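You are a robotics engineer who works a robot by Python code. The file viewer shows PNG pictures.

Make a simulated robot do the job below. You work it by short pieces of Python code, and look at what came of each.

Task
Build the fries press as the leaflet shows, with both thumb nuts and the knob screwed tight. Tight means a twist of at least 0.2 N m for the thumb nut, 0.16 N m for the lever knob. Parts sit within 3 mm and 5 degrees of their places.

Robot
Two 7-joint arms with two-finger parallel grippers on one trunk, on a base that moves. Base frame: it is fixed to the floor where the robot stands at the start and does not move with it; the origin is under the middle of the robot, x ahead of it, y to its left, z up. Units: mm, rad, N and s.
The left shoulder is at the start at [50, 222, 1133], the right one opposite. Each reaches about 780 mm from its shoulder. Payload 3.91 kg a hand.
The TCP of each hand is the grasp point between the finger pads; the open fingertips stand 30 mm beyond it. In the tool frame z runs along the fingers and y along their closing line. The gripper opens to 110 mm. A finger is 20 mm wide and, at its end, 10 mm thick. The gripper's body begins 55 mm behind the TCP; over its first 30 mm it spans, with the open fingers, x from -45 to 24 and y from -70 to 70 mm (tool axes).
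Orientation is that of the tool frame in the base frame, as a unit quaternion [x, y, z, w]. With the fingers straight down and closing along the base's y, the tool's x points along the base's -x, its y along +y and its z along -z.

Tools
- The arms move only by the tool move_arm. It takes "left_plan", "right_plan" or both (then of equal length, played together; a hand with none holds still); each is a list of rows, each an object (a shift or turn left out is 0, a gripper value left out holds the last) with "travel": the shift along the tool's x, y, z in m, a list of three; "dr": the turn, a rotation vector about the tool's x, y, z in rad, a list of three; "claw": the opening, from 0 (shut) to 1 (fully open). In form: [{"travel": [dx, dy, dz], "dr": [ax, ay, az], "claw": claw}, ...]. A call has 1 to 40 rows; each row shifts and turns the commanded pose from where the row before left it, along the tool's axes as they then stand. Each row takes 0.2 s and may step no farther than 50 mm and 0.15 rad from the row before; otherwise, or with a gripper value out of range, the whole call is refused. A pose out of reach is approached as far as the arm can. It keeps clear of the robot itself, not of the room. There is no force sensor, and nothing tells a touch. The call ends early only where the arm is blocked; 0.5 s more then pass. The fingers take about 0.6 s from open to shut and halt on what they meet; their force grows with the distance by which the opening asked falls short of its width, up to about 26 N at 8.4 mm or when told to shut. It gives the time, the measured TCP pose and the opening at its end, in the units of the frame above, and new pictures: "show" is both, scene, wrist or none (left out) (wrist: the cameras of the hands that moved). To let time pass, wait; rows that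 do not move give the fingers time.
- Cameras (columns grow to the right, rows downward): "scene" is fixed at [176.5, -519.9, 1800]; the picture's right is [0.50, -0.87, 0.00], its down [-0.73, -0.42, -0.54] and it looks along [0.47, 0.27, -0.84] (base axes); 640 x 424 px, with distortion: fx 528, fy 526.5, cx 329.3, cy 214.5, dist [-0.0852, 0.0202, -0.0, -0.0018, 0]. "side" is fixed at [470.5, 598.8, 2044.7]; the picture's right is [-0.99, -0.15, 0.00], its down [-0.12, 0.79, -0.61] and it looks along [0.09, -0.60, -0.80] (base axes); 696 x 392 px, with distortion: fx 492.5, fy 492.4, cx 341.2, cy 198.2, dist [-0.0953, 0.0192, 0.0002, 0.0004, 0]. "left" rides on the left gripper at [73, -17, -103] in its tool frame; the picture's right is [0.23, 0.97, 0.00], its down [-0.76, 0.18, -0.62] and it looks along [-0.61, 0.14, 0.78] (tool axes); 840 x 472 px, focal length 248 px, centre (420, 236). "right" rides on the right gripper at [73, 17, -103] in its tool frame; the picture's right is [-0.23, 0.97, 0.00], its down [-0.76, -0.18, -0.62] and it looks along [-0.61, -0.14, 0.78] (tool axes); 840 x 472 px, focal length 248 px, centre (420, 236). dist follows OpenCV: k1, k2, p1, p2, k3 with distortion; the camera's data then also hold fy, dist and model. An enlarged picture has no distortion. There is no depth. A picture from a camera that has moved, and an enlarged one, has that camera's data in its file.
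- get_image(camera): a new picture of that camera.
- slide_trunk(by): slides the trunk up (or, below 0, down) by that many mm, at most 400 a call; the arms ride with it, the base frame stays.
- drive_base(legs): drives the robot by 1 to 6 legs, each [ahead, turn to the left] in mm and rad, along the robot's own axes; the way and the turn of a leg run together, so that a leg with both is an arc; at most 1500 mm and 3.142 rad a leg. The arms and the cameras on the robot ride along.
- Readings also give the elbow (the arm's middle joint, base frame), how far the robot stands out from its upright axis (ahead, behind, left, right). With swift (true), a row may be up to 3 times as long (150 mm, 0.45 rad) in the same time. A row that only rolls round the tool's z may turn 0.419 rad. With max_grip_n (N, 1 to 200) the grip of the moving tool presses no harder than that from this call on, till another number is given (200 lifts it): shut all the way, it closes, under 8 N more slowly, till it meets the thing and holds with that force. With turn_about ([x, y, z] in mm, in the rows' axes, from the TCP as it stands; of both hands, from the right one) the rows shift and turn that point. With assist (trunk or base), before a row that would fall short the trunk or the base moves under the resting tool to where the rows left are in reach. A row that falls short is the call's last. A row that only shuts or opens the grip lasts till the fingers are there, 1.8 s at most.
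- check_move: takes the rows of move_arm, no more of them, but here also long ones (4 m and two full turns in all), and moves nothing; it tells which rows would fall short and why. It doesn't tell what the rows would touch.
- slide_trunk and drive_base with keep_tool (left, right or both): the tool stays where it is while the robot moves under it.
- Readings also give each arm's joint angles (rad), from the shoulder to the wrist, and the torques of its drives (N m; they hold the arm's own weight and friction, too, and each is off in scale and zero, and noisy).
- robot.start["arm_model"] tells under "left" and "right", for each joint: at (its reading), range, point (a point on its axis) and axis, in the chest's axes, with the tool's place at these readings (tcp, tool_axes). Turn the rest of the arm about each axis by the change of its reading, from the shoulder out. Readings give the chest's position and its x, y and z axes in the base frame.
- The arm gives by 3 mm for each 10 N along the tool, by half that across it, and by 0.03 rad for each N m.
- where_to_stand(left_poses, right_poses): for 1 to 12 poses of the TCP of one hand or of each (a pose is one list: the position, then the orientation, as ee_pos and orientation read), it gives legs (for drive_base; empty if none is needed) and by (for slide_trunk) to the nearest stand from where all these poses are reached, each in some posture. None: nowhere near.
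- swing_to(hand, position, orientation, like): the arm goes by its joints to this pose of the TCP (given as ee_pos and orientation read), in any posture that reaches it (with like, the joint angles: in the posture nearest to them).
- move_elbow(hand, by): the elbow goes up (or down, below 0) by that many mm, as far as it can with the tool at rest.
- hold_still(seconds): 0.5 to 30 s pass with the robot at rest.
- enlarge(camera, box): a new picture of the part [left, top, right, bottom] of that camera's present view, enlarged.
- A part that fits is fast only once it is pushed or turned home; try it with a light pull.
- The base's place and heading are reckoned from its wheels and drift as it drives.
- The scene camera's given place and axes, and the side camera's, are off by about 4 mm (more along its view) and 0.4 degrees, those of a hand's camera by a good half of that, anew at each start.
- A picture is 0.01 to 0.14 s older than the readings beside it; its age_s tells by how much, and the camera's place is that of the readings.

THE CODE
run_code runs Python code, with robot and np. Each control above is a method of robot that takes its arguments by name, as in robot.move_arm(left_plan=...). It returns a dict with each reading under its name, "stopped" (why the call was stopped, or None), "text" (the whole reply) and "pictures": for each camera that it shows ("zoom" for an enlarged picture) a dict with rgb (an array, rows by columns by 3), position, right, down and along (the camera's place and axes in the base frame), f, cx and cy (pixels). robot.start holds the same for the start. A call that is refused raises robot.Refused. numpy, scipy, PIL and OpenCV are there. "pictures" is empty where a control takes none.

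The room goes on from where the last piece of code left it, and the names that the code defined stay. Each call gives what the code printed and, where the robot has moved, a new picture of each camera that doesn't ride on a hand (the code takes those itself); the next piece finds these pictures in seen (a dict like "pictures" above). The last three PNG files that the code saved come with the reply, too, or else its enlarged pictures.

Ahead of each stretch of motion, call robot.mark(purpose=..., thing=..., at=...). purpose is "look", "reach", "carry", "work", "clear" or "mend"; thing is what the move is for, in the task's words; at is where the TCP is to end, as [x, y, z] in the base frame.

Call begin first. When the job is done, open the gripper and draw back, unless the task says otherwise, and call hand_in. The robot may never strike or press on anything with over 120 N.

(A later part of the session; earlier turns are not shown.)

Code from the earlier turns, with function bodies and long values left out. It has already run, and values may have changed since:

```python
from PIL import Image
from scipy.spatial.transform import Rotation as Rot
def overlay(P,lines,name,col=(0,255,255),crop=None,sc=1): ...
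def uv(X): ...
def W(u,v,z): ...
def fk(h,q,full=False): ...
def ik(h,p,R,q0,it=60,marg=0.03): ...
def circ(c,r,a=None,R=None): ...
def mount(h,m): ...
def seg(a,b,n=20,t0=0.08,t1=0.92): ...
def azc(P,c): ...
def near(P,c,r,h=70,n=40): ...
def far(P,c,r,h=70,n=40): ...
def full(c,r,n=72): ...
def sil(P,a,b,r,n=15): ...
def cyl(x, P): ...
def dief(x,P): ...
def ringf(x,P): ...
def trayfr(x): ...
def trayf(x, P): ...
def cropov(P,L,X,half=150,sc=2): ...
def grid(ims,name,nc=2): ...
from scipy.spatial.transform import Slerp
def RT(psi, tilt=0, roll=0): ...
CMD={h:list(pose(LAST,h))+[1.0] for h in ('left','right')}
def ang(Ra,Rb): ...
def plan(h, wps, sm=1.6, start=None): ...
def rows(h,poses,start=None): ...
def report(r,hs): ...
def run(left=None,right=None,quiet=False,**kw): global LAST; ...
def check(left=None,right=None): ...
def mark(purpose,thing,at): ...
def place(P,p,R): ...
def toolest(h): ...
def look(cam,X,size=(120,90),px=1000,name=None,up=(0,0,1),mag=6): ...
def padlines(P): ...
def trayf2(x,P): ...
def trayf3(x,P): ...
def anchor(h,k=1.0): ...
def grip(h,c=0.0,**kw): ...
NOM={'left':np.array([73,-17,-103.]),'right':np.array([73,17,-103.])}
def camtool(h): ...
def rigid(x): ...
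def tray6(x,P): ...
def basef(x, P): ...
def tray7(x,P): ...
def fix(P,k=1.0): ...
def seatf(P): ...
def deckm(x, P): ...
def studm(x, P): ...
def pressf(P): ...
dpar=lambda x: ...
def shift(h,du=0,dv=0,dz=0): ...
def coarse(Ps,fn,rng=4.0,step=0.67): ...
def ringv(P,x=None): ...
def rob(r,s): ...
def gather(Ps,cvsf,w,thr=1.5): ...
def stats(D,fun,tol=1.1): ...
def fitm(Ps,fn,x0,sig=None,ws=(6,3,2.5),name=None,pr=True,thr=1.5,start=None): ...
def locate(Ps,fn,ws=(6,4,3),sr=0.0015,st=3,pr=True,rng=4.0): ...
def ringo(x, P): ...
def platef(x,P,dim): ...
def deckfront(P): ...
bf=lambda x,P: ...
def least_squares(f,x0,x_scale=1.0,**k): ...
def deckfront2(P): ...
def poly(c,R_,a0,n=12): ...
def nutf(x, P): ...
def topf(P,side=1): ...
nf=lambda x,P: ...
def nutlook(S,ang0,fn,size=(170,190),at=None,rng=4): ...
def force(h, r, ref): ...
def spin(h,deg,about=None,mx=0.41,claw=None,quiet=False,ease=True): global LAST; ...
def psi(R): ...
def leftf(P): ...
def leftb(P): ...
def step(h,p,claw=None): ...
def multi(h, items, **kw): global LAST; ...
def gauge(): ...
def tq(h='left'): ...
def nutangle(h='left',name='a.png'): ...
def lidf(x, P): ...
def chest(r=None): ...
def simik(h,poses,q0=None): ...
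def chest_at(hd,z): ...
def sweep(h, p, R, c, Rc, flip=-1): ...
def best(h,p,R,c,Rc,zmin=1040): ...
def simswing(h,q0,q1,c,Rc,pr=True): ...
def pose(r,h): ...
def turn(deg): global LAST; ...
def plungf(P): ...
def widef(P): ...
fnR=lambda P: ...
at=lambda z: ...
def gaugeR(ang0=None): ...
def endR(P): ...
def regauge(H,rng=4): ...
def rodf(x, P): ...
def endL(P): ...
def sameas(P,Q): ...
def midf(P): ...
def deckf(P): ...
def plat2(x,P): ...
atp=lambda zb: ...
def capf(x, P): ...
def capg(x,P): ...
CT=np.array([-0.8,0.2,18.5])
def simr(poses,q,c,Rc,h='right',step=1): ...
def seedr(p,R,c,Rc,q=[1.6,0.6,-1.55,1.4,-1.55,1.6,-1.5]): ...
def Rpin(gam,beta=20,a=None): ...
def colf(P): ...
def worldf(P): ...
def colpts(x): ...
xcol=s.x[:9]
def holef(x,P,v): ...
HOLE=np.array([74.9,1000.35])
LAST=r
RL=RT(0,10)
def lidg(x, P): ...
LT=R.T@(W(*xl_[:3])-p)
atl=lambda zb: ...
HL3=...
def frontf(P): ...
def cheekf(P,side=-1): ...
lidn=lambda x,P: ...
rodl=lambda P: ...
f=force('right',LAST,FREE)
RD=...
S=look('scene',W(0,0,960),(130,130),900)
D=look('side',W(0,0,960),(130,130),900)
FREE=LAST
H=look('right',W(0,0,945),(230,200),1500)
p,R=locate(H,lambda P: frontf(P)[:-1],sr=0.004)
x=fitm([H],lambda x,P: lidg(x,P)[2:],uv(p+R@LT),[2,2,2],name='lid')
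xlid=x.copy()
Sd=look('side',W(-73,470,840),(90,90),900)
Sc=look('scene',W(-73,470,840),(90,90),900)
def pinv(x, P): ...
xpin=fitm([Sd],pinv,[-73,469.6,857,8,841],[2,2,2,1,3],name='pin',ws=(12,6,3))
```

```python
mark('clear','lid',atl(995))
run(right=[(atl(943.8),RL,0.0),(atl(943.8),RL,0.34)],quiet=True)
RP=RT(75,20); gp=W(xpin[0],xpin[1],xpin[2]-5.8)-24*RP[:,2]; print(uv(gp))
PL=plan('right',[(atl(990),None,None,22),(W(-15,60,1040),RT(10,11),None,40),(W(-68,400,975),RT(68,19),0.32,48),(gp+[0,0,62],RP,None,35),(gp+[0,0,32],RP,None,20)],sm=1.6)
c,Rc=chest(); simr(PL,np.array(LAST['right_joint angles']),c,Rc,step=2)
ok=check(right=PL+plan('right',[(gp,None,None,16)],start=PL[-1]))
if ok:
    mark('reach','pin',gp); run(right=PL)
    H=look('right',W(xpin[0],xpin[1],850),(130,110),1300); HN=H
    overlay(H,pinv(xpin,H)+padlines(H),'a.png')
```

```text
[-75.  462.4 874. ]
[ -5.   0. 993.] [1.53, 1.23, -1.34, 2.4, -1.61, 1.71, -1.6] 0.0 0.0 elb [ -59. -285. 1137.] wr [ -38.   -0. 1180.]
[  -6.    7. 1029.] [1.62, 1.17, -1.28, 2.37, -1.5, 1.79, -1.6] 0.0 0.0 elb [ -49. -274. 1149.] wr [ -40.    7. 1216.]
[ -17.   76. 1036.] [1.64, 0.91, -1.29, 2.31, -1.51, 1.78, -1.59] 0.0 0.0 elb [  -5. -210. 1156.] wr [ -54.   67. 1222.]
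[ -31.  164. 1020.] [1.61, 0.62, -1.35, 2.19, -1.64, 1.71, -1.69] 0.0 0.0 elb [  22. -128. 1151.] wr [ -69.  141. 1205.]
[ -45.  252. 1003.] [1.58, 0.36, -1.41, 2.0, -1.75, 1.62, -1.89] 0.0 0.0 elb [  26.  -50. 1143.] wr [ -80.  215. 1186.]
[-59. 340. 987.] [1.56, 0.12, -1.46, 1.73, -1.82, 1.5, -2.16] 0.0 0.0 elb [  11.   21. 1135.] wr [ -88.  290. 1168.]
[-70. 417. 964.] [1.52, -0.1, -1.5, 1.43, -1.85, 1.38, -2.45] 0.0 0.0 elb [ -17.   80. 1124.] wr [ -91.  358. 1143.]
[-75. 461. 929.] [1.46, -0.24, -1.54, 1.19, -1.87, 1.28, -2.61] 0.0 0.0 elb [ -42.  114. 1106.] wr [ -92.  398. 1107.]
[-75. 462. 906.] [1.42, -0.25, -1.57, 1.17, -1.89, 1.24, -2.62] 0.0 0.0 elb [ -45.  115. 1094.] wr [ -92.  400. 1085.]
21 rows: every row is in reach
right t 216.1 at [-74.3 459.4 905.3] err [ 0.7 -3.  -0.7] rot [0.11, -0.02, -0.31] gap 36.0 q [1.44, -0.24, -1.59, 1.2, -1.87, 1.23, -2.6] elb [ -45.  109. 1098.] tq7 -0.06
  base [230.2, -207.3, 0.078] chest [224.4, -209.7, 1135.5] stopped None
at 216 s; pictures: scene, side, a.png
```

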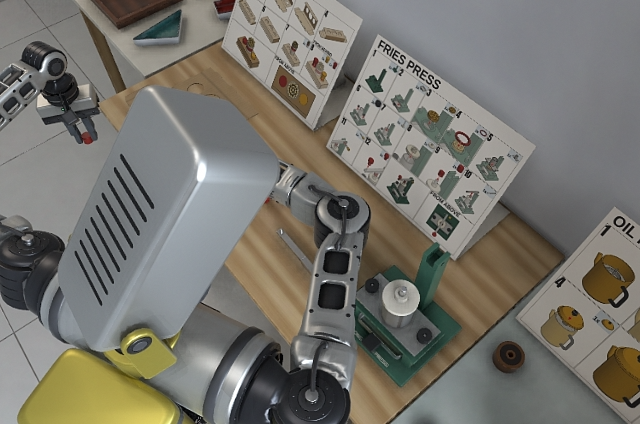

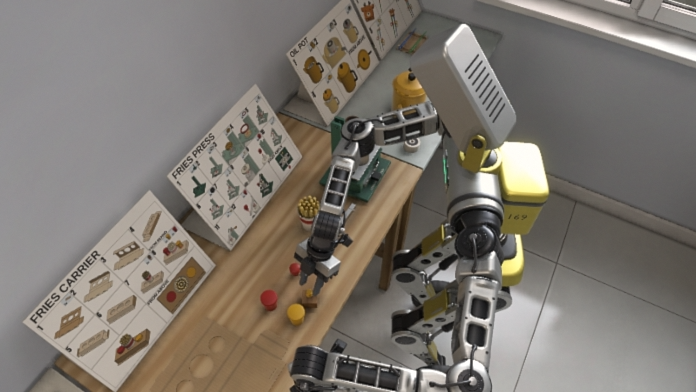

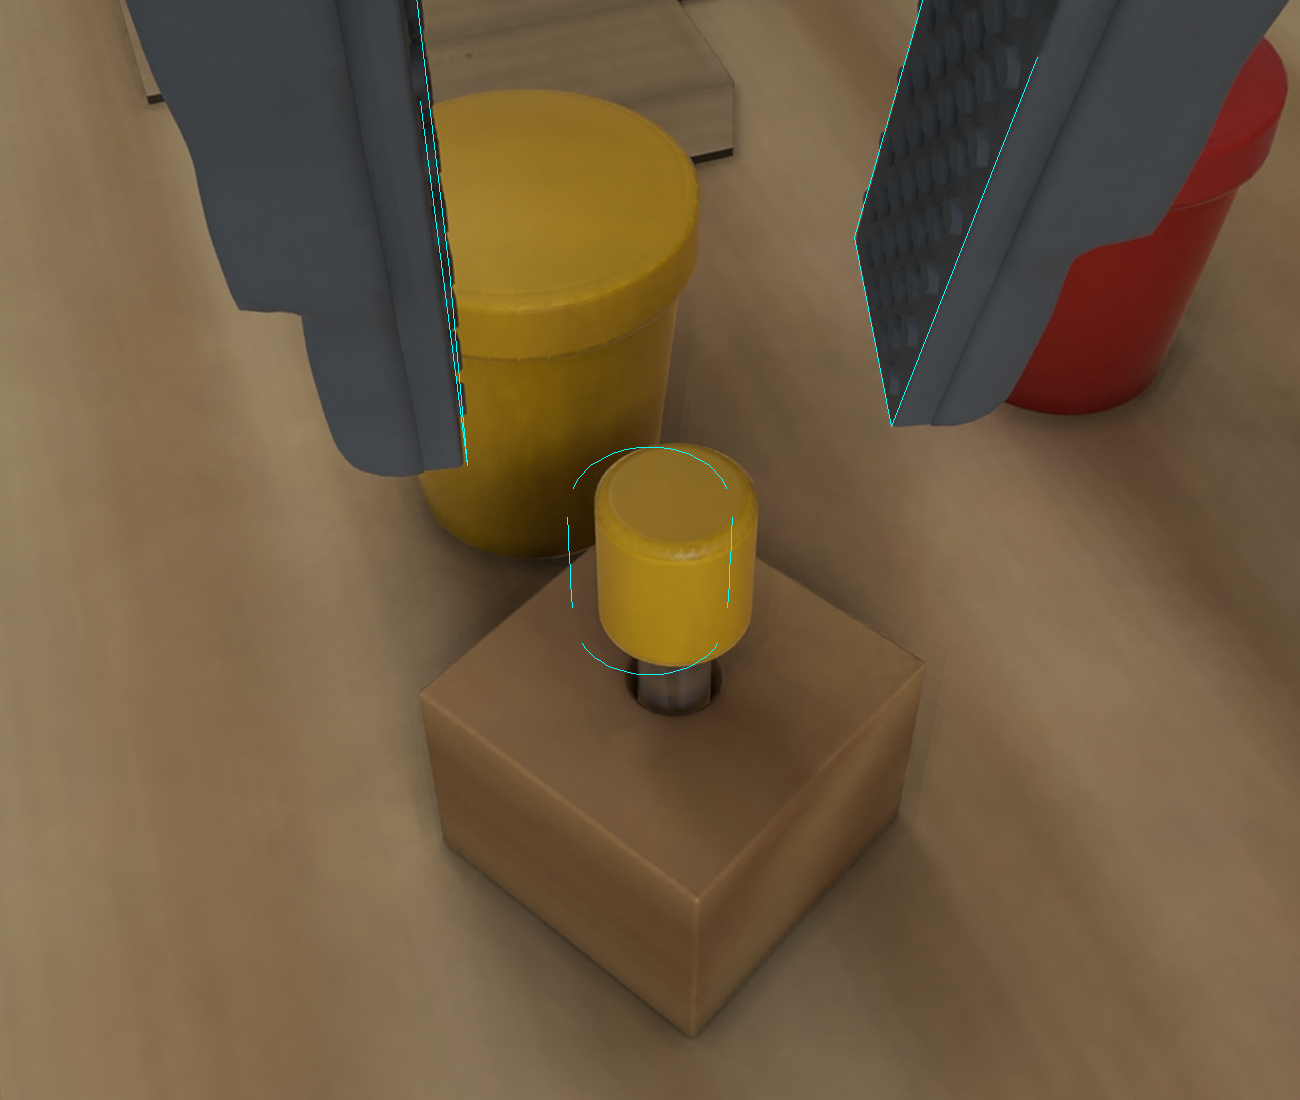

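```python
def pinw(x,P): # u,v,top z,head r,head length
    return [far(P,W(x[0],x[1],x[2]-1.0),x[3]-0.4,70,30),near(P,W(x[0],x[1],x[2]-x[4]+1.0),x[3]-0.3,60,24)]+sil(P,W(x[0],x[1],x[2]-x[4]+3),W(x[0],x[1],x[2]-3),x[3],10)
xs=fitm([Sd],pinw,[xpin[0],xpin[1],857.3,8,17.5],[1,1,1,.5,2],name='side',ws=(6,3))
x=fitm([HN],pinw,[xpin[0]+2.5,xpin[1]-0.3,857.3,8,17.5],[3,3,1,.05,2],name='hand',ws=(14,8,4,2.5))
sh=fitm([HN],lambda y,P: sil(P,W(y[0],x[1],829),W(y[0],x[1],834),y[1],8),[x[0],3.9],[1,1],name='shaft',ws=(6,3))
p,R=HN['tool']; print('head top in tool',R.T@(W(*x[:3])-p),'cam-based tcp',uv(HN['rep'][0]-R@NOM['right']))
# block corners seen by both cameras
for a,b in (((420,693),(665,355)),((697,900),(281,311)),((925,661),(224,657))):
    pass
D=look('side',W(-73,465,865),(110,110),900)
overlay(D,pinw(xs,D)+padlines(HN),'b.png'); overlay(HN,pinw(x,HN)+sil(HN,W(sh[0],x[1],829),W(sh[0],x[1],834),sh[1],8),'a.png',crop=[450,350,900,800],sc=2)
xph=x.copy()
```

```text
side [-72.71, 470.13, 857.44, 8.07, 19.54] 23/30 23/24 10/10 8/10
hand [-70.18, 470.15, 857.83, 8.02, 18.93] 28/30 24/24 10/10 10/10
shaft [-70.1, 3.98] 4/8 4/8
head top in tool [ 5.5 -1.2 48.5] cam-based tcp [-73.5 460.1 906.9]
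at 216 s; pictures: b.png, a.png
```

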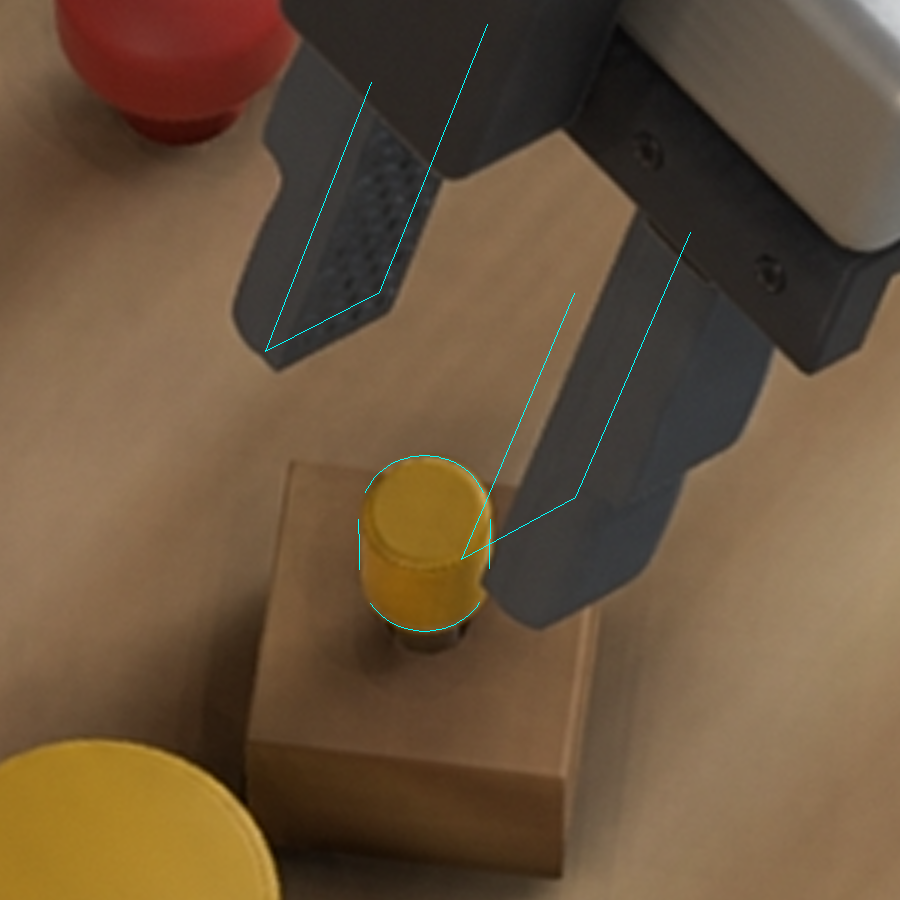

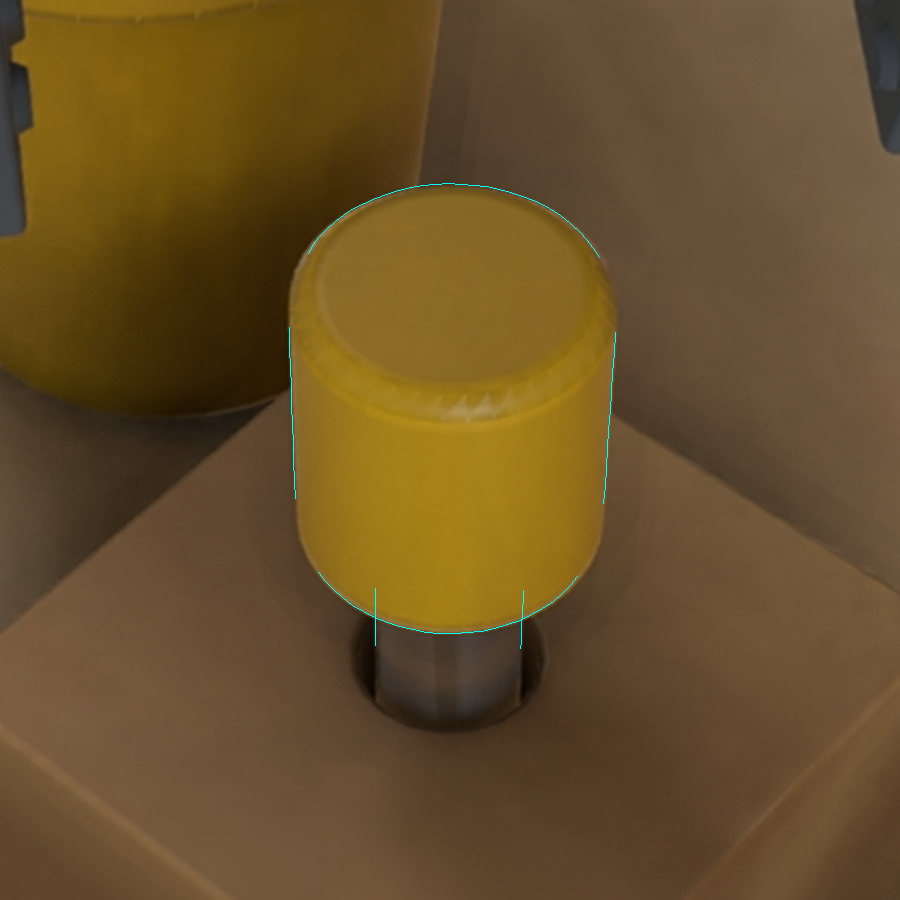

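```python
CMD['right'][0]=HN['tool'][0].copy()
gp=W(-70.2,469.6,858.3-6.3)-24*RP[:,2]
run(right=plan('right',[(gp+[0,0,16],None,0.28,13),(gp+[0,0,0.4],None,0.25,10)],sm=1.4))
grip('right',0.0)
p,R=pose(LAST,'right'); H=look('right',p+R@np.array([0,0,30]),(80,80),1000); HN2=H
overlay(H,padlines(H),'a.png'); D=look('side',W(-73,465,855),(90,90),900); overlay(D,pinw(xs,D),'b.png')
```

```text
right t 217.7 at [-72.9 462.5 875.3] err [-0.6  0.9  0.3] rot [0.11, 0.06, 0.22] gap 27.3 q [1.39, -0.25, -1.63, 1.14, -1.9, 1.18, -2.62] elb [ -45.  114. 1083.] tq7 -0.02
  base [230.2, -207.3, 0.078] chest [224.4, -209.7, 1135.5] stopped None
right t 218.3 at [-73.  462.6 875.5] err [-0.7  0.9  0.5] rot [0.11, 0.06, 0.22] gap 14.8 q [1.39, -0.25, -1.63, 1.14, -1.9, 1.18, -2.62] elb [ -45.  114. 1083.] tq7 -0.05
  base [230.2, -207.3, 0.078] chest [224.3, -209.7, 1135.5] stopped None
at 218 s; pictures: scene, side, a.png, b.png
```

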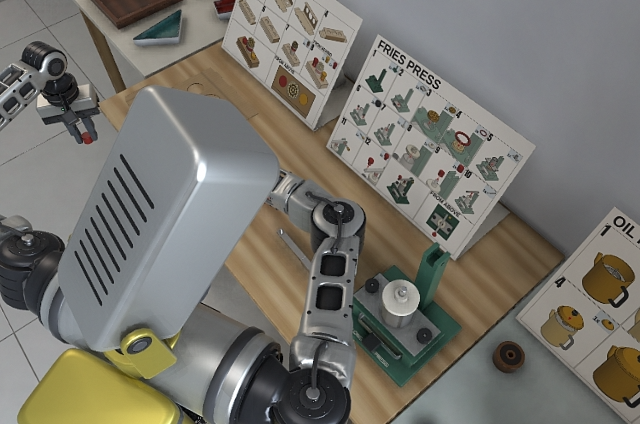

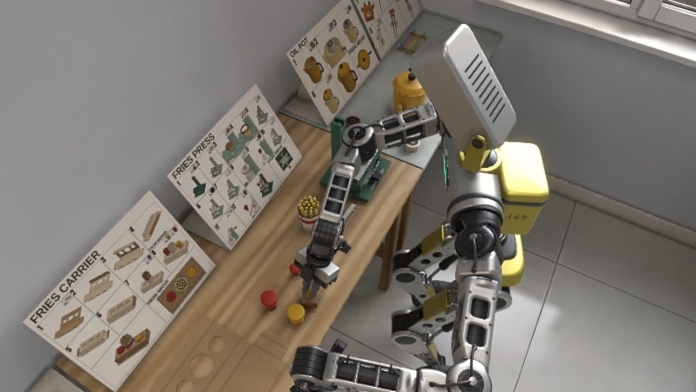

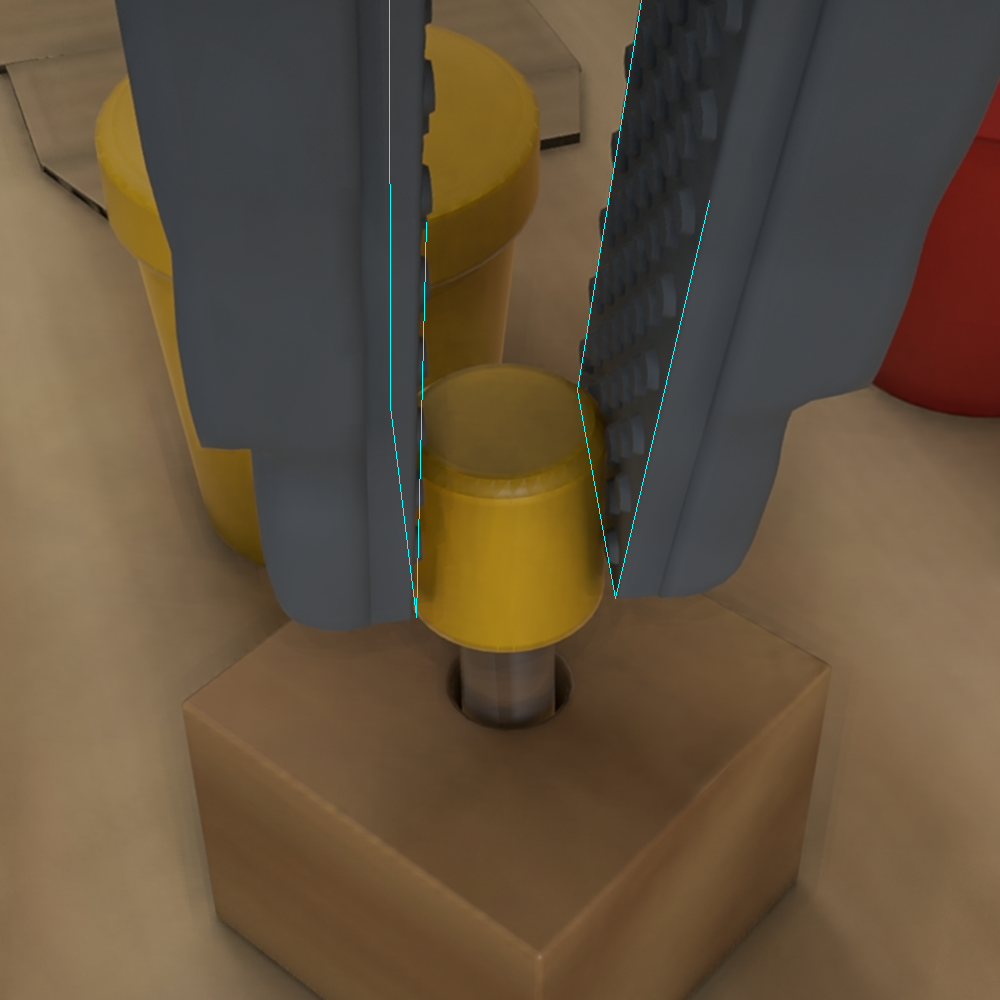

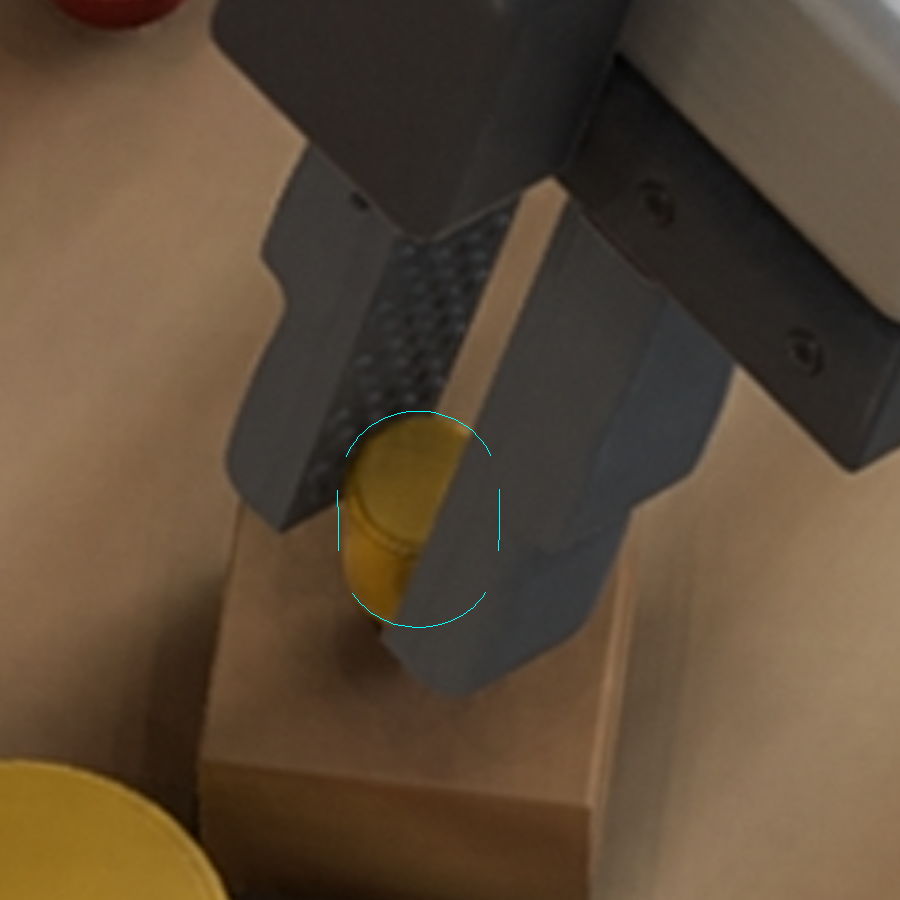

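```python
mark('carry','pin',shift('right',0,-20,140))
run(right=plan('right',[(shift('right',0,0,42),None,None,13),(shift('right',0,-20,140),None,None,35)],sm=1.5))
D=look('side',W(-73,465,830),(120,120),700)
p,R=pose(LAST,'right'); H=look('right',p+R@np.array([10,0,50]),(100,100),1000); HN3=H
overlay(H,padlines(H),'a.png'); Image.fromarray(D['rgb']).save('b.png')
mark('carry','cap',W(0,0,1010))
r=turn(-22)
```

```text
right t 220.3 at [ -73.1  442.2 1014.1] err [-0.8  0.5 -0.9] rot [0.11, 0.06, 0.22] gap 14.8 q [1.61, -0.18, -1.42, 1.28, -1.74, 1.41, -2.6] elb [ -28.  100. 1151.] tq7 -0.03
  base [230.2, -207.3, 0.078] chest [226.0, -209.9, 1136.1] stopped None
[ 230.2 -207.3    0.1] [ 224.1 -210.6   -0.3] turned -21.314029978866625 stopped None chest [225.9, -209.5, 1136.1]
left t 221.9 at [-16.  621.4 960.2] err [0. 0. 0.] rot [-0.14, 0.09, -0.02] gap 20.9 q [1.12, 1.45, -1.02, 1.58, 1.52, -1.67, 0.83] elb [-307.  627. 1121.] tq7 -0.06
right t 221.9 at [  25.9  302.4 1014.6] err [0. 0. 0.] rot [0.11, 0.14, 0.41] gap 14.8 q [1.61, -0.18, -1.43, 1.28, -1.74, 1.41, -2.6] elb [ -58.  -32. 1152.] tq7 -0.01
  base [224.1, -210.6, -0.294] chest [225.9, -209.5, 1136.1] stopped None
at 222 s; pictures: scene, side, a.png, b.png
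```

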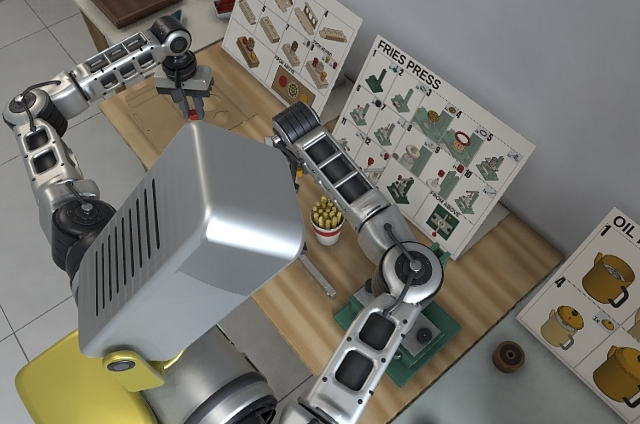

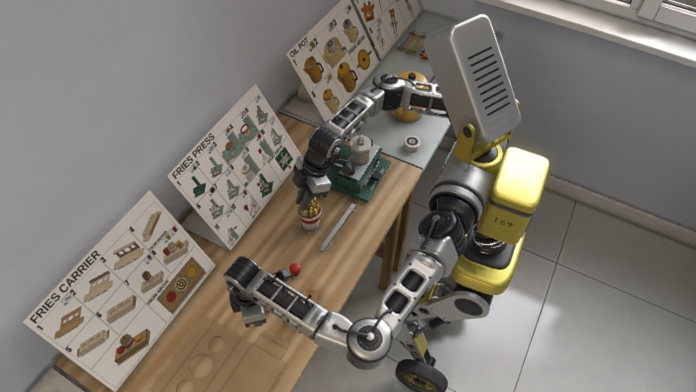

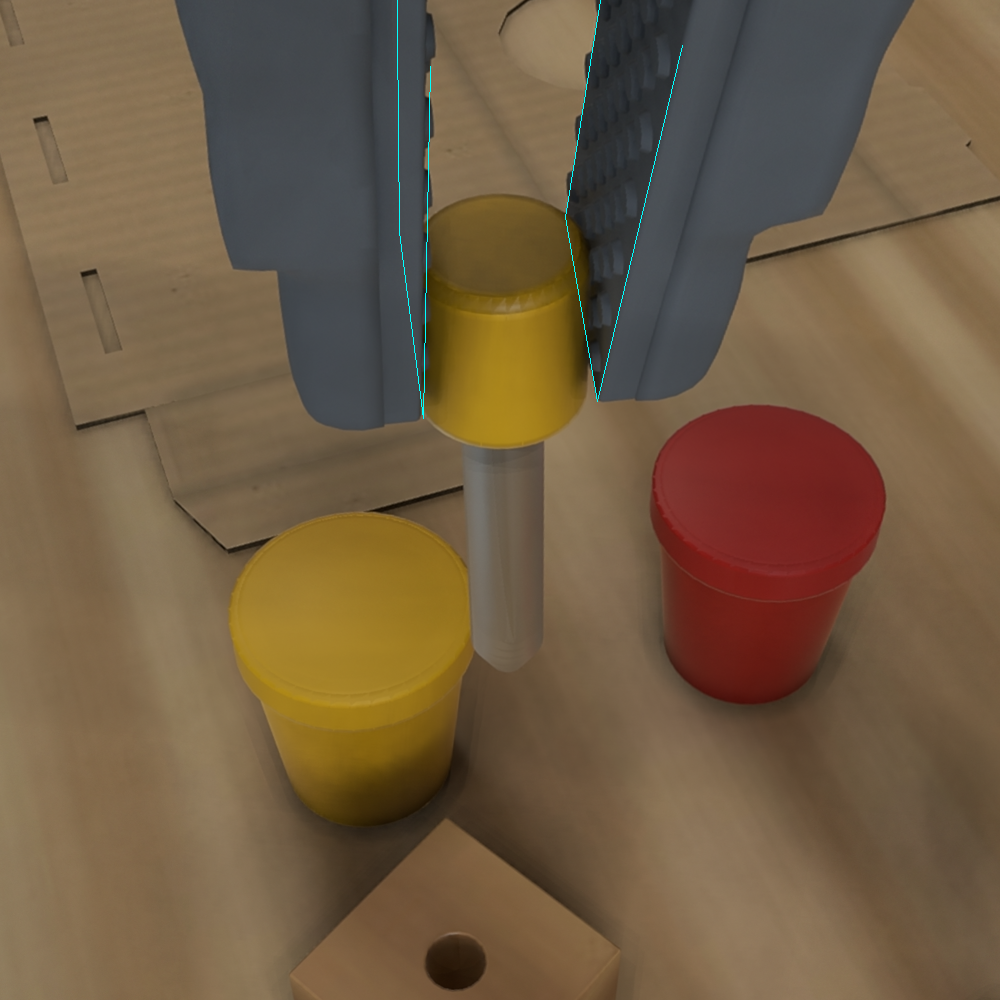

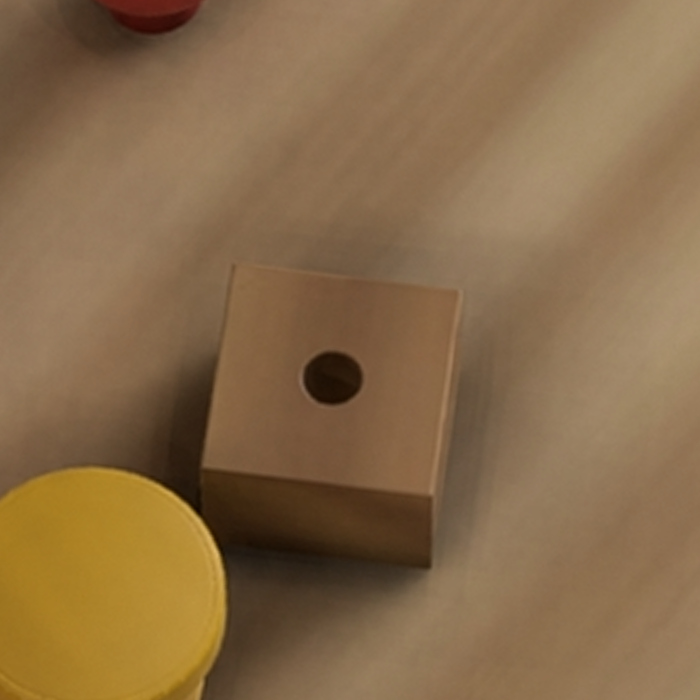

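```python
def body(h,q,c,Rc,tip=None):
    p,R,pts,_=fk(h,q,True); p=Rc@p+c; R=Rc@R; pts=pts@Rc.T+c; S=[]
    def cap(a,b,r,n=6): S.extend([(*(a+(b-a)*t),r) for t in np.linspace(0,1,n)])
    cap(pts[1],pts[3],58); cap(pts[3],pts[5],52); cap(pts[5],p-100*R[:,2],48,3)
    cap(p+R@[0,-40,-72],p+R@[0,40,-72],32,3); cap(p+R@[-28,0,-72],p+R@[-28,0,-72],25,1); cap(p+R@[80,17*(1 if h=='right' else -1),-110],p+R@[30,0,-125],24,3); cap(p+R@[0,0,-40],p+R@[0,0,18],24,4)
    if tip is not None: cap(p+R@[0,0,25],p+R@tip,6,4)
    return np.array(S),pts
def envd(S):
    X=np.array([uv(s[:3]) for s in S]); out={}
    for nm,(lo,hi) in dict(col=((61,-17,800),(94,17,1013)),barrel=((-33,-33,800),(33,33,992)),fries=((8,206,800),(88,286,922)),pot=((-105,-450,800),(55,-290,975)),cups=((-92,505,800),(42,557,850))).items():
        out[nm]=round(float((np.linalg.norm(np.maximum(0,np.maximum(np.array(lo)-X,X-np.array(hi))),axis=1)-S[:,3]).min()))
    return out
def both(PLl,PLr,step=1,tipr=np.array([19,0,74.])):
    c,Rc=chest(); ql=np.array(LAST['left_joint angles']); qr=np.array(LAST['right_joint angles']); n=max(len(PLl),len(PLr))
    for i in range(n):
        a=PLl[min(i,len(PLl)-1)]; b=PLr[min(i,len(PLr)-1)]
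        ql,el,_=ik('left',Rc.T@(a[0]-c),Rc.T@a[1],ql); qr,er,_=ik('right',Rc.T@(b[0]-c),Rc.T@b[1],qr)
        A,pa=body('left',ql,c,Rc); B,pb=body('right',qr,c,Rc,tipr)
        d=(np.linalg.norm(A[:,None,:3]-B[None,:,:3],axis=2)-A[:,None,3]-B[None,:,3]).min()
        if i%step==0 or i==n-1:
            ea,eb=envd(A),envd(B)
            print(i,'L',uv(a[0]).round(),np.round(ql,1).tolist(),round(el),min(ea.items(),key=lambda t:t[1]),'R',uv(b[0]).round(),np.round(qr,1).tolist(),round(er),min(eb.items(),key=lambda t:t[1]),'gap',round(d))
print(psi(CMD['left'][1]),psi(CMD['right'][1]))
RW=Rpin(0); WAIT=W(72,-150,1025)
Rr0=CMD['right'][1]; mid=lambda t: Slerp([0,1],Rot.from_matrix(np.array([Rr0,RW])))(t).as_matrix()
PR=plan('right',[(W(30,200,1095),mid(0.2),None,40),(W(55,-20,1105),mid(0.62),None,40),(W(70,-125,1070),mid(0.9),None,35),(WAIT,RW,None,25)],sm=1.6)
atc=lambda zb,R=RT(0): W(-0.25,-0.05,zb+18)-R@CT
PLl=plan('left',[(W(-18,560,1000),RT(36),None,20),(W(-10,200,1035),RT(12),None,34),(W(-3,30,1036),RT(0),None,30),(atc(992),RT(0),None,18)],sm=1.6)
print(len(PLl),len(PR)); both(PLl,PR)
```

```text
41.53171886449138 53.68597002113337
24 21
0 L [-16. 616. 964.] [1.1, 1.5, -1.0, 1.6, 1.5, -1.7, 0.8] 0 ('cups', 88) R [  26.  294. 1021.] [1.6, -0.2, -1.4, 1.3, -1.7, 1.4, -2.6] 0 ('fries', 21) gap 201
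1 L [-17. 602. 973.] [1.1, 1.5, -1.0, 1.6, 1.5, -1.7, 0.9] 0 ('cups', 90) R [  27.  270. 1040.] [1.6, -0.1, -1.3, 1.3, -1.7, 1.5, -2.5] 0 ('fries', 36) gap 213
2 L [-17. 586. 983.] [1.2, 1.4, -1.0, 1.7, 1.5, -1.7, 0.9] 0 ('cups', 95) R [  28.  244. 1061.] [1.6, -0.0, -1.3, 1.4, -1.6, 1.5, -2.4] 0 ('fries', 58) gap 227
3 L [-18. 569. 994.] [1.2, 1.4, -1.0, 1.7, 1.5, -1.8, 0.9] 0 ('cups', 102) R [  29.  217. 1081.] [1.6, 0.1, -1.2, 1.4, -1.5, 1.6, -2.3] 0 ('fries', 80) gap 243
4 L [ -18.  545. 1001.] [1.2, 1.4, -1.0, 1.8, 1.6, -1.8, 1.0] 0 ('cups', 109) R [  31.  190. 1094.] [1.6, 0.1, -1.2, 1.4, -1.4, 1.6, -2.3] 0 ('fries', 95) gap 254
5 L [ -17.  513. 1005.] [1.2, 1.3, -1.0, 1.9, 1.6, -1.8, 1.1] 0 ('cups', 113) R [  34.  163. 1097.] [1.6, 0.2, -1.1, 1.5, -1.4, 1.6, -2.2] 0 ('fries', 102) gap 255
6 L [ -16.  481. 1008.] [1.2, 1.3, -1.0, 1.9, 1.6, -1.9, 1.1] 0 ('cups', 118) R [  37.  136. 1098.] [1.6, 0.3, -1.1, 1.5, -1.3, 1.6, -2.1] 0 ('col', 108) gap 247
7 L [ -16.  448. 1011.] [1.3, 1.2, -1.0, 2.0, 1.6, -1.9, 1.2] 0 ('cups', 130) R [  40.  109. 1099.] [1.5, 0.4, -1.1, 1.5, -1.2, 1.6, -2.1] 0 ('col', 97) gap 236
8 L [ -15.  415. 1014.] [1.3, 1.1, -1.0, 2.0, 1.6, -1.9, 1.3] 0 ('fries', 126) R [  43.   81. 1100.] [1.5, 0.5, -1.1, 1.5, -1.2, 1.6, -2.0] 0 ('col', 82) gap 224
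9 L [ -14.  382. 1017.] [1.3, 1.0, -1.0, 2.0, 1.6, -1.9, 1.4] 0 ('fries', 101) R [  47.   54. 1102.] [1.5, 0.6, -1.0, 1.5, -1.1, 1.7, -1.9] 0 ('col', 67) gap 213
10 L [ -13.  349. 1020.] [1.3, 0.9, -1.0, 2.0, 1.6, -2.0, 1.4] 0 ('fries', 81) R [  50.   27. 1103.] [1.4, 0.6, -1.0, 1.5, -1.1, 1.7, -1.9] 0 ('col', 57) gap 202
11 L [ -13.  317. 1024.] [1.4, 0.8, -1.1, 2.0, 1.6, -2.0, 1.5] 0 ('fries', 67) R [  53.   -0. 1104.] [1.4, 0.7, -1.0, 1.5, -1.0, 1.7, -1.8] 0 ('col', 56) gap 191
12 L [ -12.  284. 1027.] [1.4, 0.7, -1.1, 2.0, 1.6, -2.0, 1.5] 0 ('fries', 65) R [  56.  -25. 1102.] [1.4, 0.8, -1.0, 1.5, -0.9, 1.7, -1.8] 0 ('col', 55) gap 178
13 L [ -11.  251. 1030.] [1.4, 0.6, -1.1, 2.0, 1.6, -2.0, 1.6] 0 ('fries', 68) R [  59.  -45. 1097.] [1.3, 0.8, -0.9, 1.5, -0.9, 1.6, -1.7] 0 ('col', 51) gap 162
14 L [ -10.  218. 1033.] [1.4, 0.5, -1.1, 1.9, 1.6, -2.0, 1.6] 0 ('fries', 71) R [  61.  -65. 1090.] [1.3, 0.9, -0.9, 1.4, -0.9, 1.6, -1.6] 0 ('col', 51) gap 148
15 L [  -9.  187. 1035.] [1.5, 0.4, -1.1, 1.9, 1.6, -2.0, 1.6] 0 ('fries', 74) R [  64.  -84. 1084.] [1.2, 0.9, -0.9, 1.4, -0.8, 1.6, -1.6] 0 ('col', 47) gap 136
16 L [  -8.  158. 1035.] [1.5, 0.3, -1.2, 1.8, 1.6, -2.0, 1.6] 0 ('fries', 84) R [  67. -104. 1077.] [1.2, 1.0, -0.9, 1.4, -0.8, 1.6, -1.5] 0 ('col', 44) gap 127
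17 L [  -7.  129. 1035.] [1.5, 0.2, -1.2, 1.7, 1.5, -1.9, 1.6] 0 ('barrel', 75) R [  69. -122. 1068.] [1.2, 1.0, -0.9, 1.4, -0.7, 1.5, -1.5] 0 ('col', 46) gap 120
18 L [  -6.  100. 1036.] [1.5, 0.2, -1.2, 1.6, 1.5, -1.9, 1.6] 0 ('barrel', 48) R [  71. -136. 1051.] [1.1, 1.1, -0.9, 1.4, -0.7, 1.5, -1.4] 0 ('col', 45) gap 115
19 L [  -5.   71. 1036.] [1.5, 0.1, -1.2, 1.6, 1.5, -1.9, 1.5] 0 ('barrel', 22) R [  72. -146. 1032.] [1.0, 1.1, -0.9, 1.4, -0.6, 1.4, -1.4] 0 ('col', 48) gap 112
20 L [  -3.   43. 1036.] [1.5, -0.0, -1.2, 1.5, 1.5, -1.9, 1.5] 0 ('barrel', 3) R [  72. -150. 1025.] [1.0, 1.1, -0.9, 1.4, -0.6, 1.4, -1.4] 0 ('pot', 49) gap 102
21 L [  -2.   20. 1033.] [1.5, -0.1, -1.2, 1.4, 1.5, -1.9, 1.4] 0 ('barrel', -1) R [  72. -150. 1025.] [1.0, 1.1, -0.9, 1.4, -0.6, 1.4, -1.4] 0 ('pot', 49) gap 89
22 L [  -1.    5. 1030.] [1.6, -0.1, -1.3, 1.3, 1.5, -1.9, 1.4] 0 ('barrel', -4) R [  72. -150. 1025.] [1.0, 1.1, -0.9, 1.4, -0.6, 1.4, -1.4] 0 ('pot', 49) gap 78
23 L [  -1.   -0. 1028.] [1.6, -0.2, -1.3, 1.3, 1.5, -1.9, 1.4] 0 ('barrel', -6) R [  72. -150. 1025.] [1.0, 1.1, -0.9, 1.4, -0.6, 1.4, -1.4] 0 ('pot', 49) gap 74
at 222 s; pictures: none, as the robot has not moved
```

```python
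PLl=plan('left',[(W(-18,560,1000),RT(36),None,24),(W(-10,200,1032),RT(12),None,38),(W(-3,30,1036),RT(0),None,32),(atc(992),RT(0),None,18)],sm=1.6); print(len(PLl))
if check(left=PLl,right=PR):
    mark('carry','cap',atc(973))
    run(left=PLl,right=PR); FREE=LAST
    H=look('left',W(0,0,950),(230,200),1500); HC1=H; p,R=pose(LAST,'left')
    overlay(H,frontf(H)[:-1]+capg(uv(p+R@CT),H)+lidg(xlid,H)+[full(W(-0.25,0,982.4),6)],'a.png')
    H=look('right',W(30,0,990),(200,160),1500); HRW=H
    overlay(H,capg(uv(p+R@CT),H)+lidg(xlid,H)+[full(W(-0.25,0,982.4),6)]+holef([*HOLE,4.8],H,-16.7),'b.png')
```

```text
22
22 rows: every row is in reach
left t 226.8 at [  -1.5   -1.7 1029.9] err [-0.5 -1.5  1.4] rot [-0.19, 0.26, -0.11] gap 20.9 q [1.67, -0.14, -1.41, 1.29, 1.63, -1.74, 1.43] elb [ -61.  277. 1170.] tq7 -0.02
right t 226.8 at [  74.3 -150.4 1024.9] err [ 2.3 -0.4 -0.1] rot [0.01, -0.06, 0.16] gap 14.8 q [1.02, 1.1, -0.94, 1.38, -0.63, 1.42, -1.43] elb [-208. -366. 1071.] tq7 -0.06
  base [224.1, -210.6, -0.294] chest [226.0, -209.7, 1139.0] stopped None
at 227 s; pictures: scene, side, a.png, b.png
```

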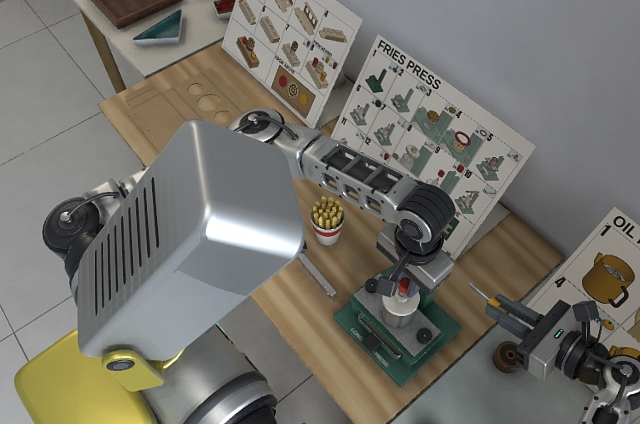

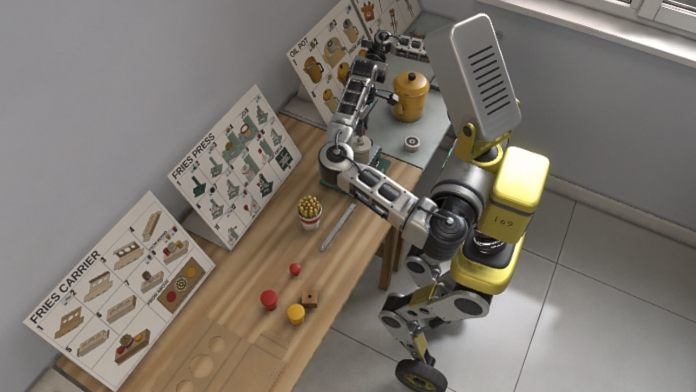

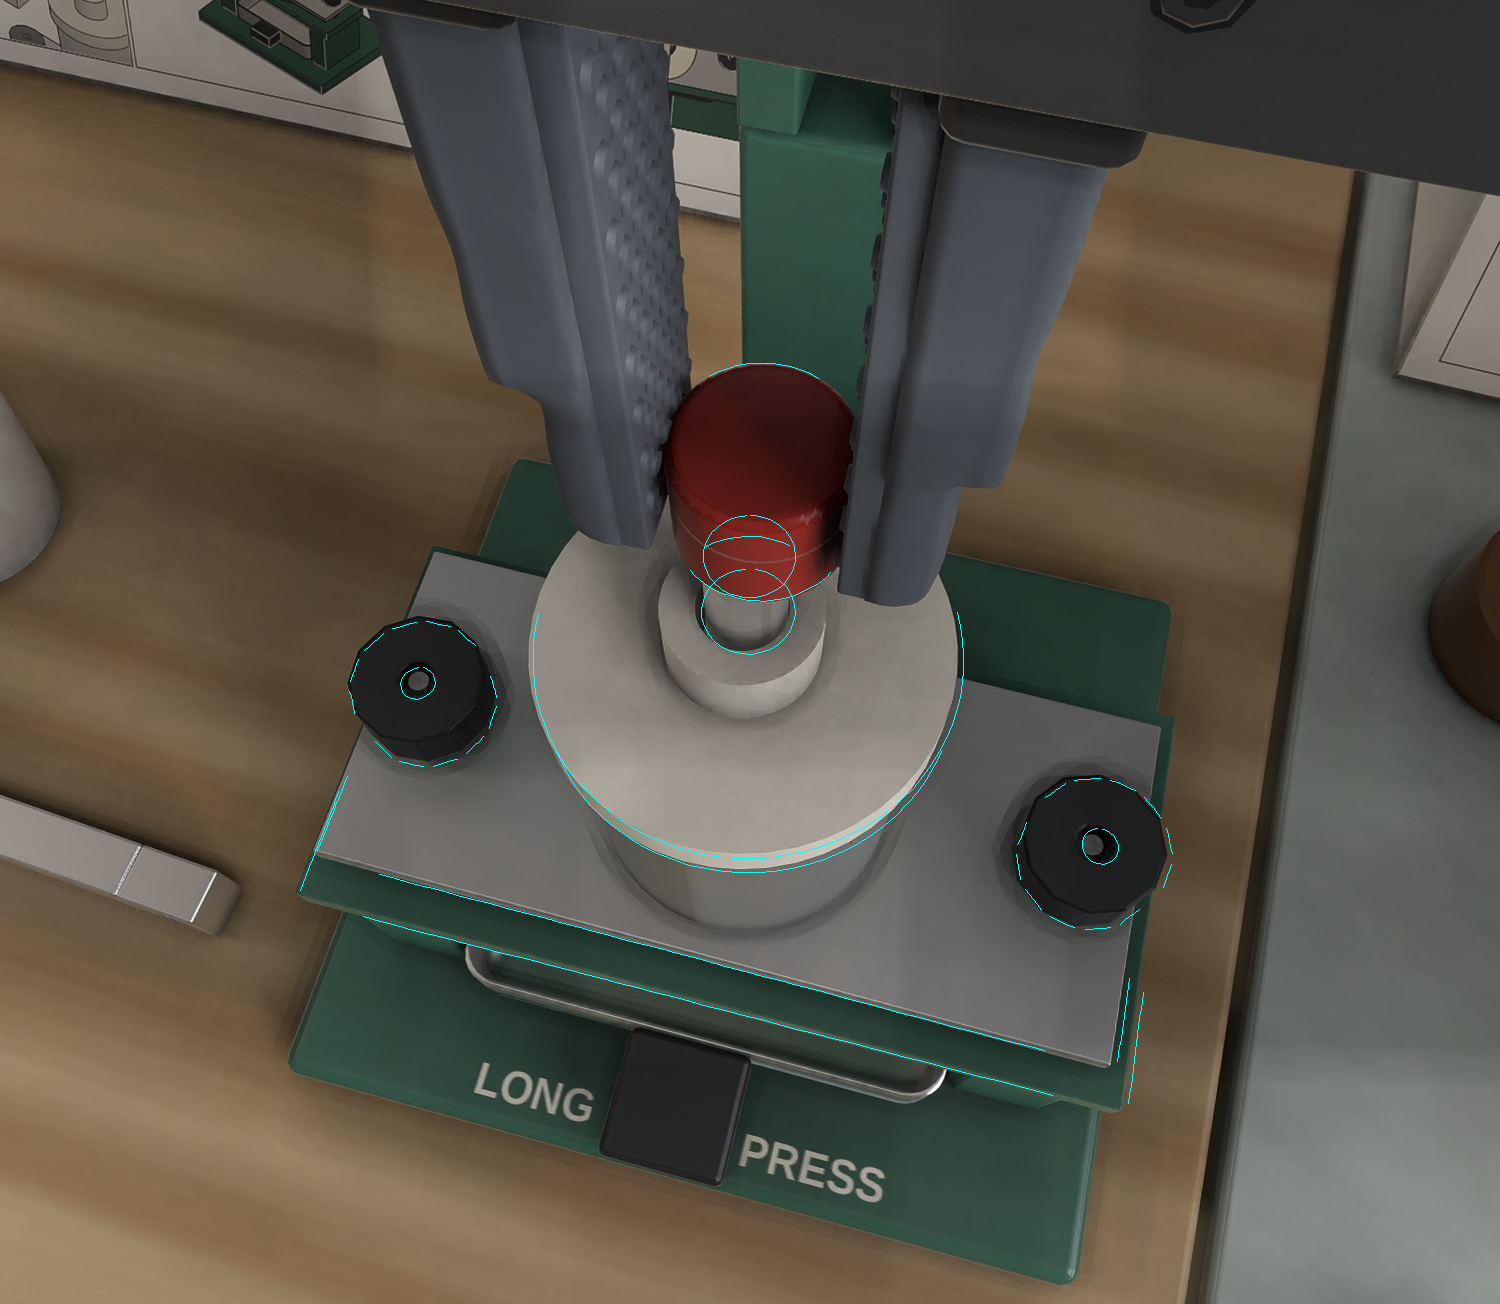

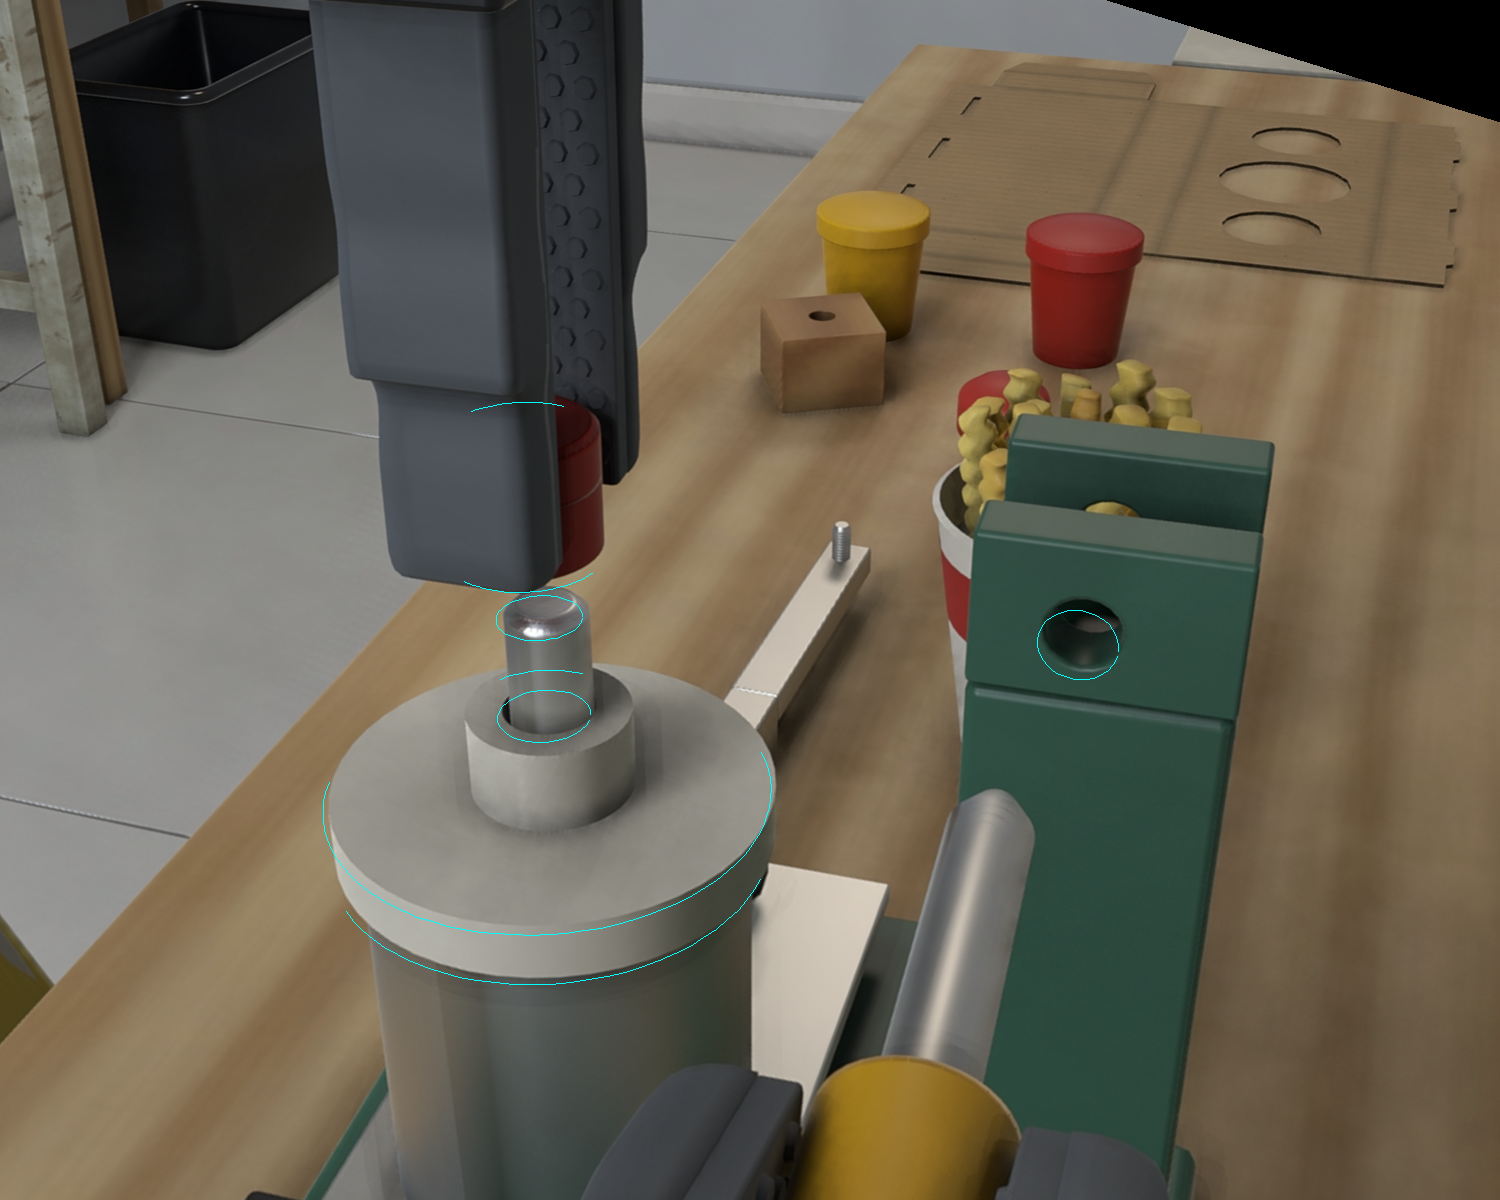

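```python
def headf(P):
    u0,u1,vc,a,b,zt,uh,zh,zf=xcol
    return holef([*HOLE,4.8],P,vc-a)+[seg(W(u0,vc+a,zt),W(u1,vc+a,zt),14),seg(W(u1,vc-a,zf+1),W(u1,vc-a,zt),10),seg(W(u0,vc-b,zf+8),W(u0,vc-b,zt),8),seg(W(u0,vc-b,zt),W(u1,vc-b,zt),14)]
def lidall(P):
    c=lambda dz: W(xlid[0],xlid[1],xlid[2]+dz)
    return [near(P,c(0),12,100,24),near(P,c(-13.05),32.5,120,50),near(P,c(-21.65),32.5,65,30)]
p,R=locate(HC1,lambda P: frontf(P)[:-1]+lidall(P),sr=0.004)
pr_,Rr_=locate(HRW,lambda P: headf(P)+lidall(P),sr=0.004)
S=look('scene',W(0,0,990),(80,80),800); D=look('side',W(0,0,990),(80,80),800)
rodt=lambda x,P: sil(P,W(x[0],x[1],970),W(x[0],x[1],978),6,10)
xr=fitm([HC1,HRW,S,D],rodt,[-0.25,0],[1,1],name='rod')
caps=lambda x,P: capg(x,P) if P['cam']=='left' else ([near(P,W(x[0],x[1],x[2]-17.6),11,50,24)] if P['cam']=='scene' else [circ(W(x[0],x[1],x[2]-17.6),11,azc(P,W(*x))+np.radians(np.linspace(25,80,14))),sil(P,W(x[0],x[1],x[2]-15),W(x[0],x[1],x[2]-3),11,12)[0]])
xc1=fitm([HC1],caps,uv(p+R@CT),[2,2,2],name='cap left cam'); xc=fitm([HC1,HRW,S],caps,xc1,[2,2,2],name='cap all'); print('in tool',R.T@(W(*xc)-p))
grid([cropov(P,caps(xc,P)+rodt(xr,P)+lidall(P),W(0,0,990),200 if P['cam'] in('left','right') else 400,2 if P['cam'] in('left','right') else 1) for P in (HC1,HRW,S,D)],'a.png')
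```

```text
true [  -1.9   -2.8 1030.4] -read [-0.4 -1.1  0.5] -cam [-0.3 -1.1 -0.7] -cmd [-0.8 -2.6  1.9] rot [0.08, 0.22, 0.23] 40/40 11/14 14/14 13/24 5/5 5/5 5/5 5/5 5/5 5/5 5/5 5/5 5/5 5/5 5/5 5/5 15/24 5/5 5/5 3/5 5/5 5/5 5/5 5/5 3/5 5/5 5/5 5/5 5/5 40/40 12/12 12/12 21/24 47/50 30/30
true [  73.8 -150.6 1023.2] -read [-0.5 -0.2 -1.7] -cam [ 0.  -2.2 -1. ] -cmd [ 1.8 -0.6 -1.8] rot [0.06, 0.12, 0.02] 34/40 14/14 10/10 0/8 14/14 24/24 49/50 26/30
rod [0.09, -0.36] 0/10 5/10 10/10 10/10 10/10 2/10 1/10 4/10
cap left cam [-1.12, -2.72, 1011.41] 19/20 24/24
cap all [-1.48, -2.78, 1011.95] 20/20 24/24 14/14 9/12 5/24
in tool [-0.5  0.1 18.4]
at 227 s; pictures: a.png
```

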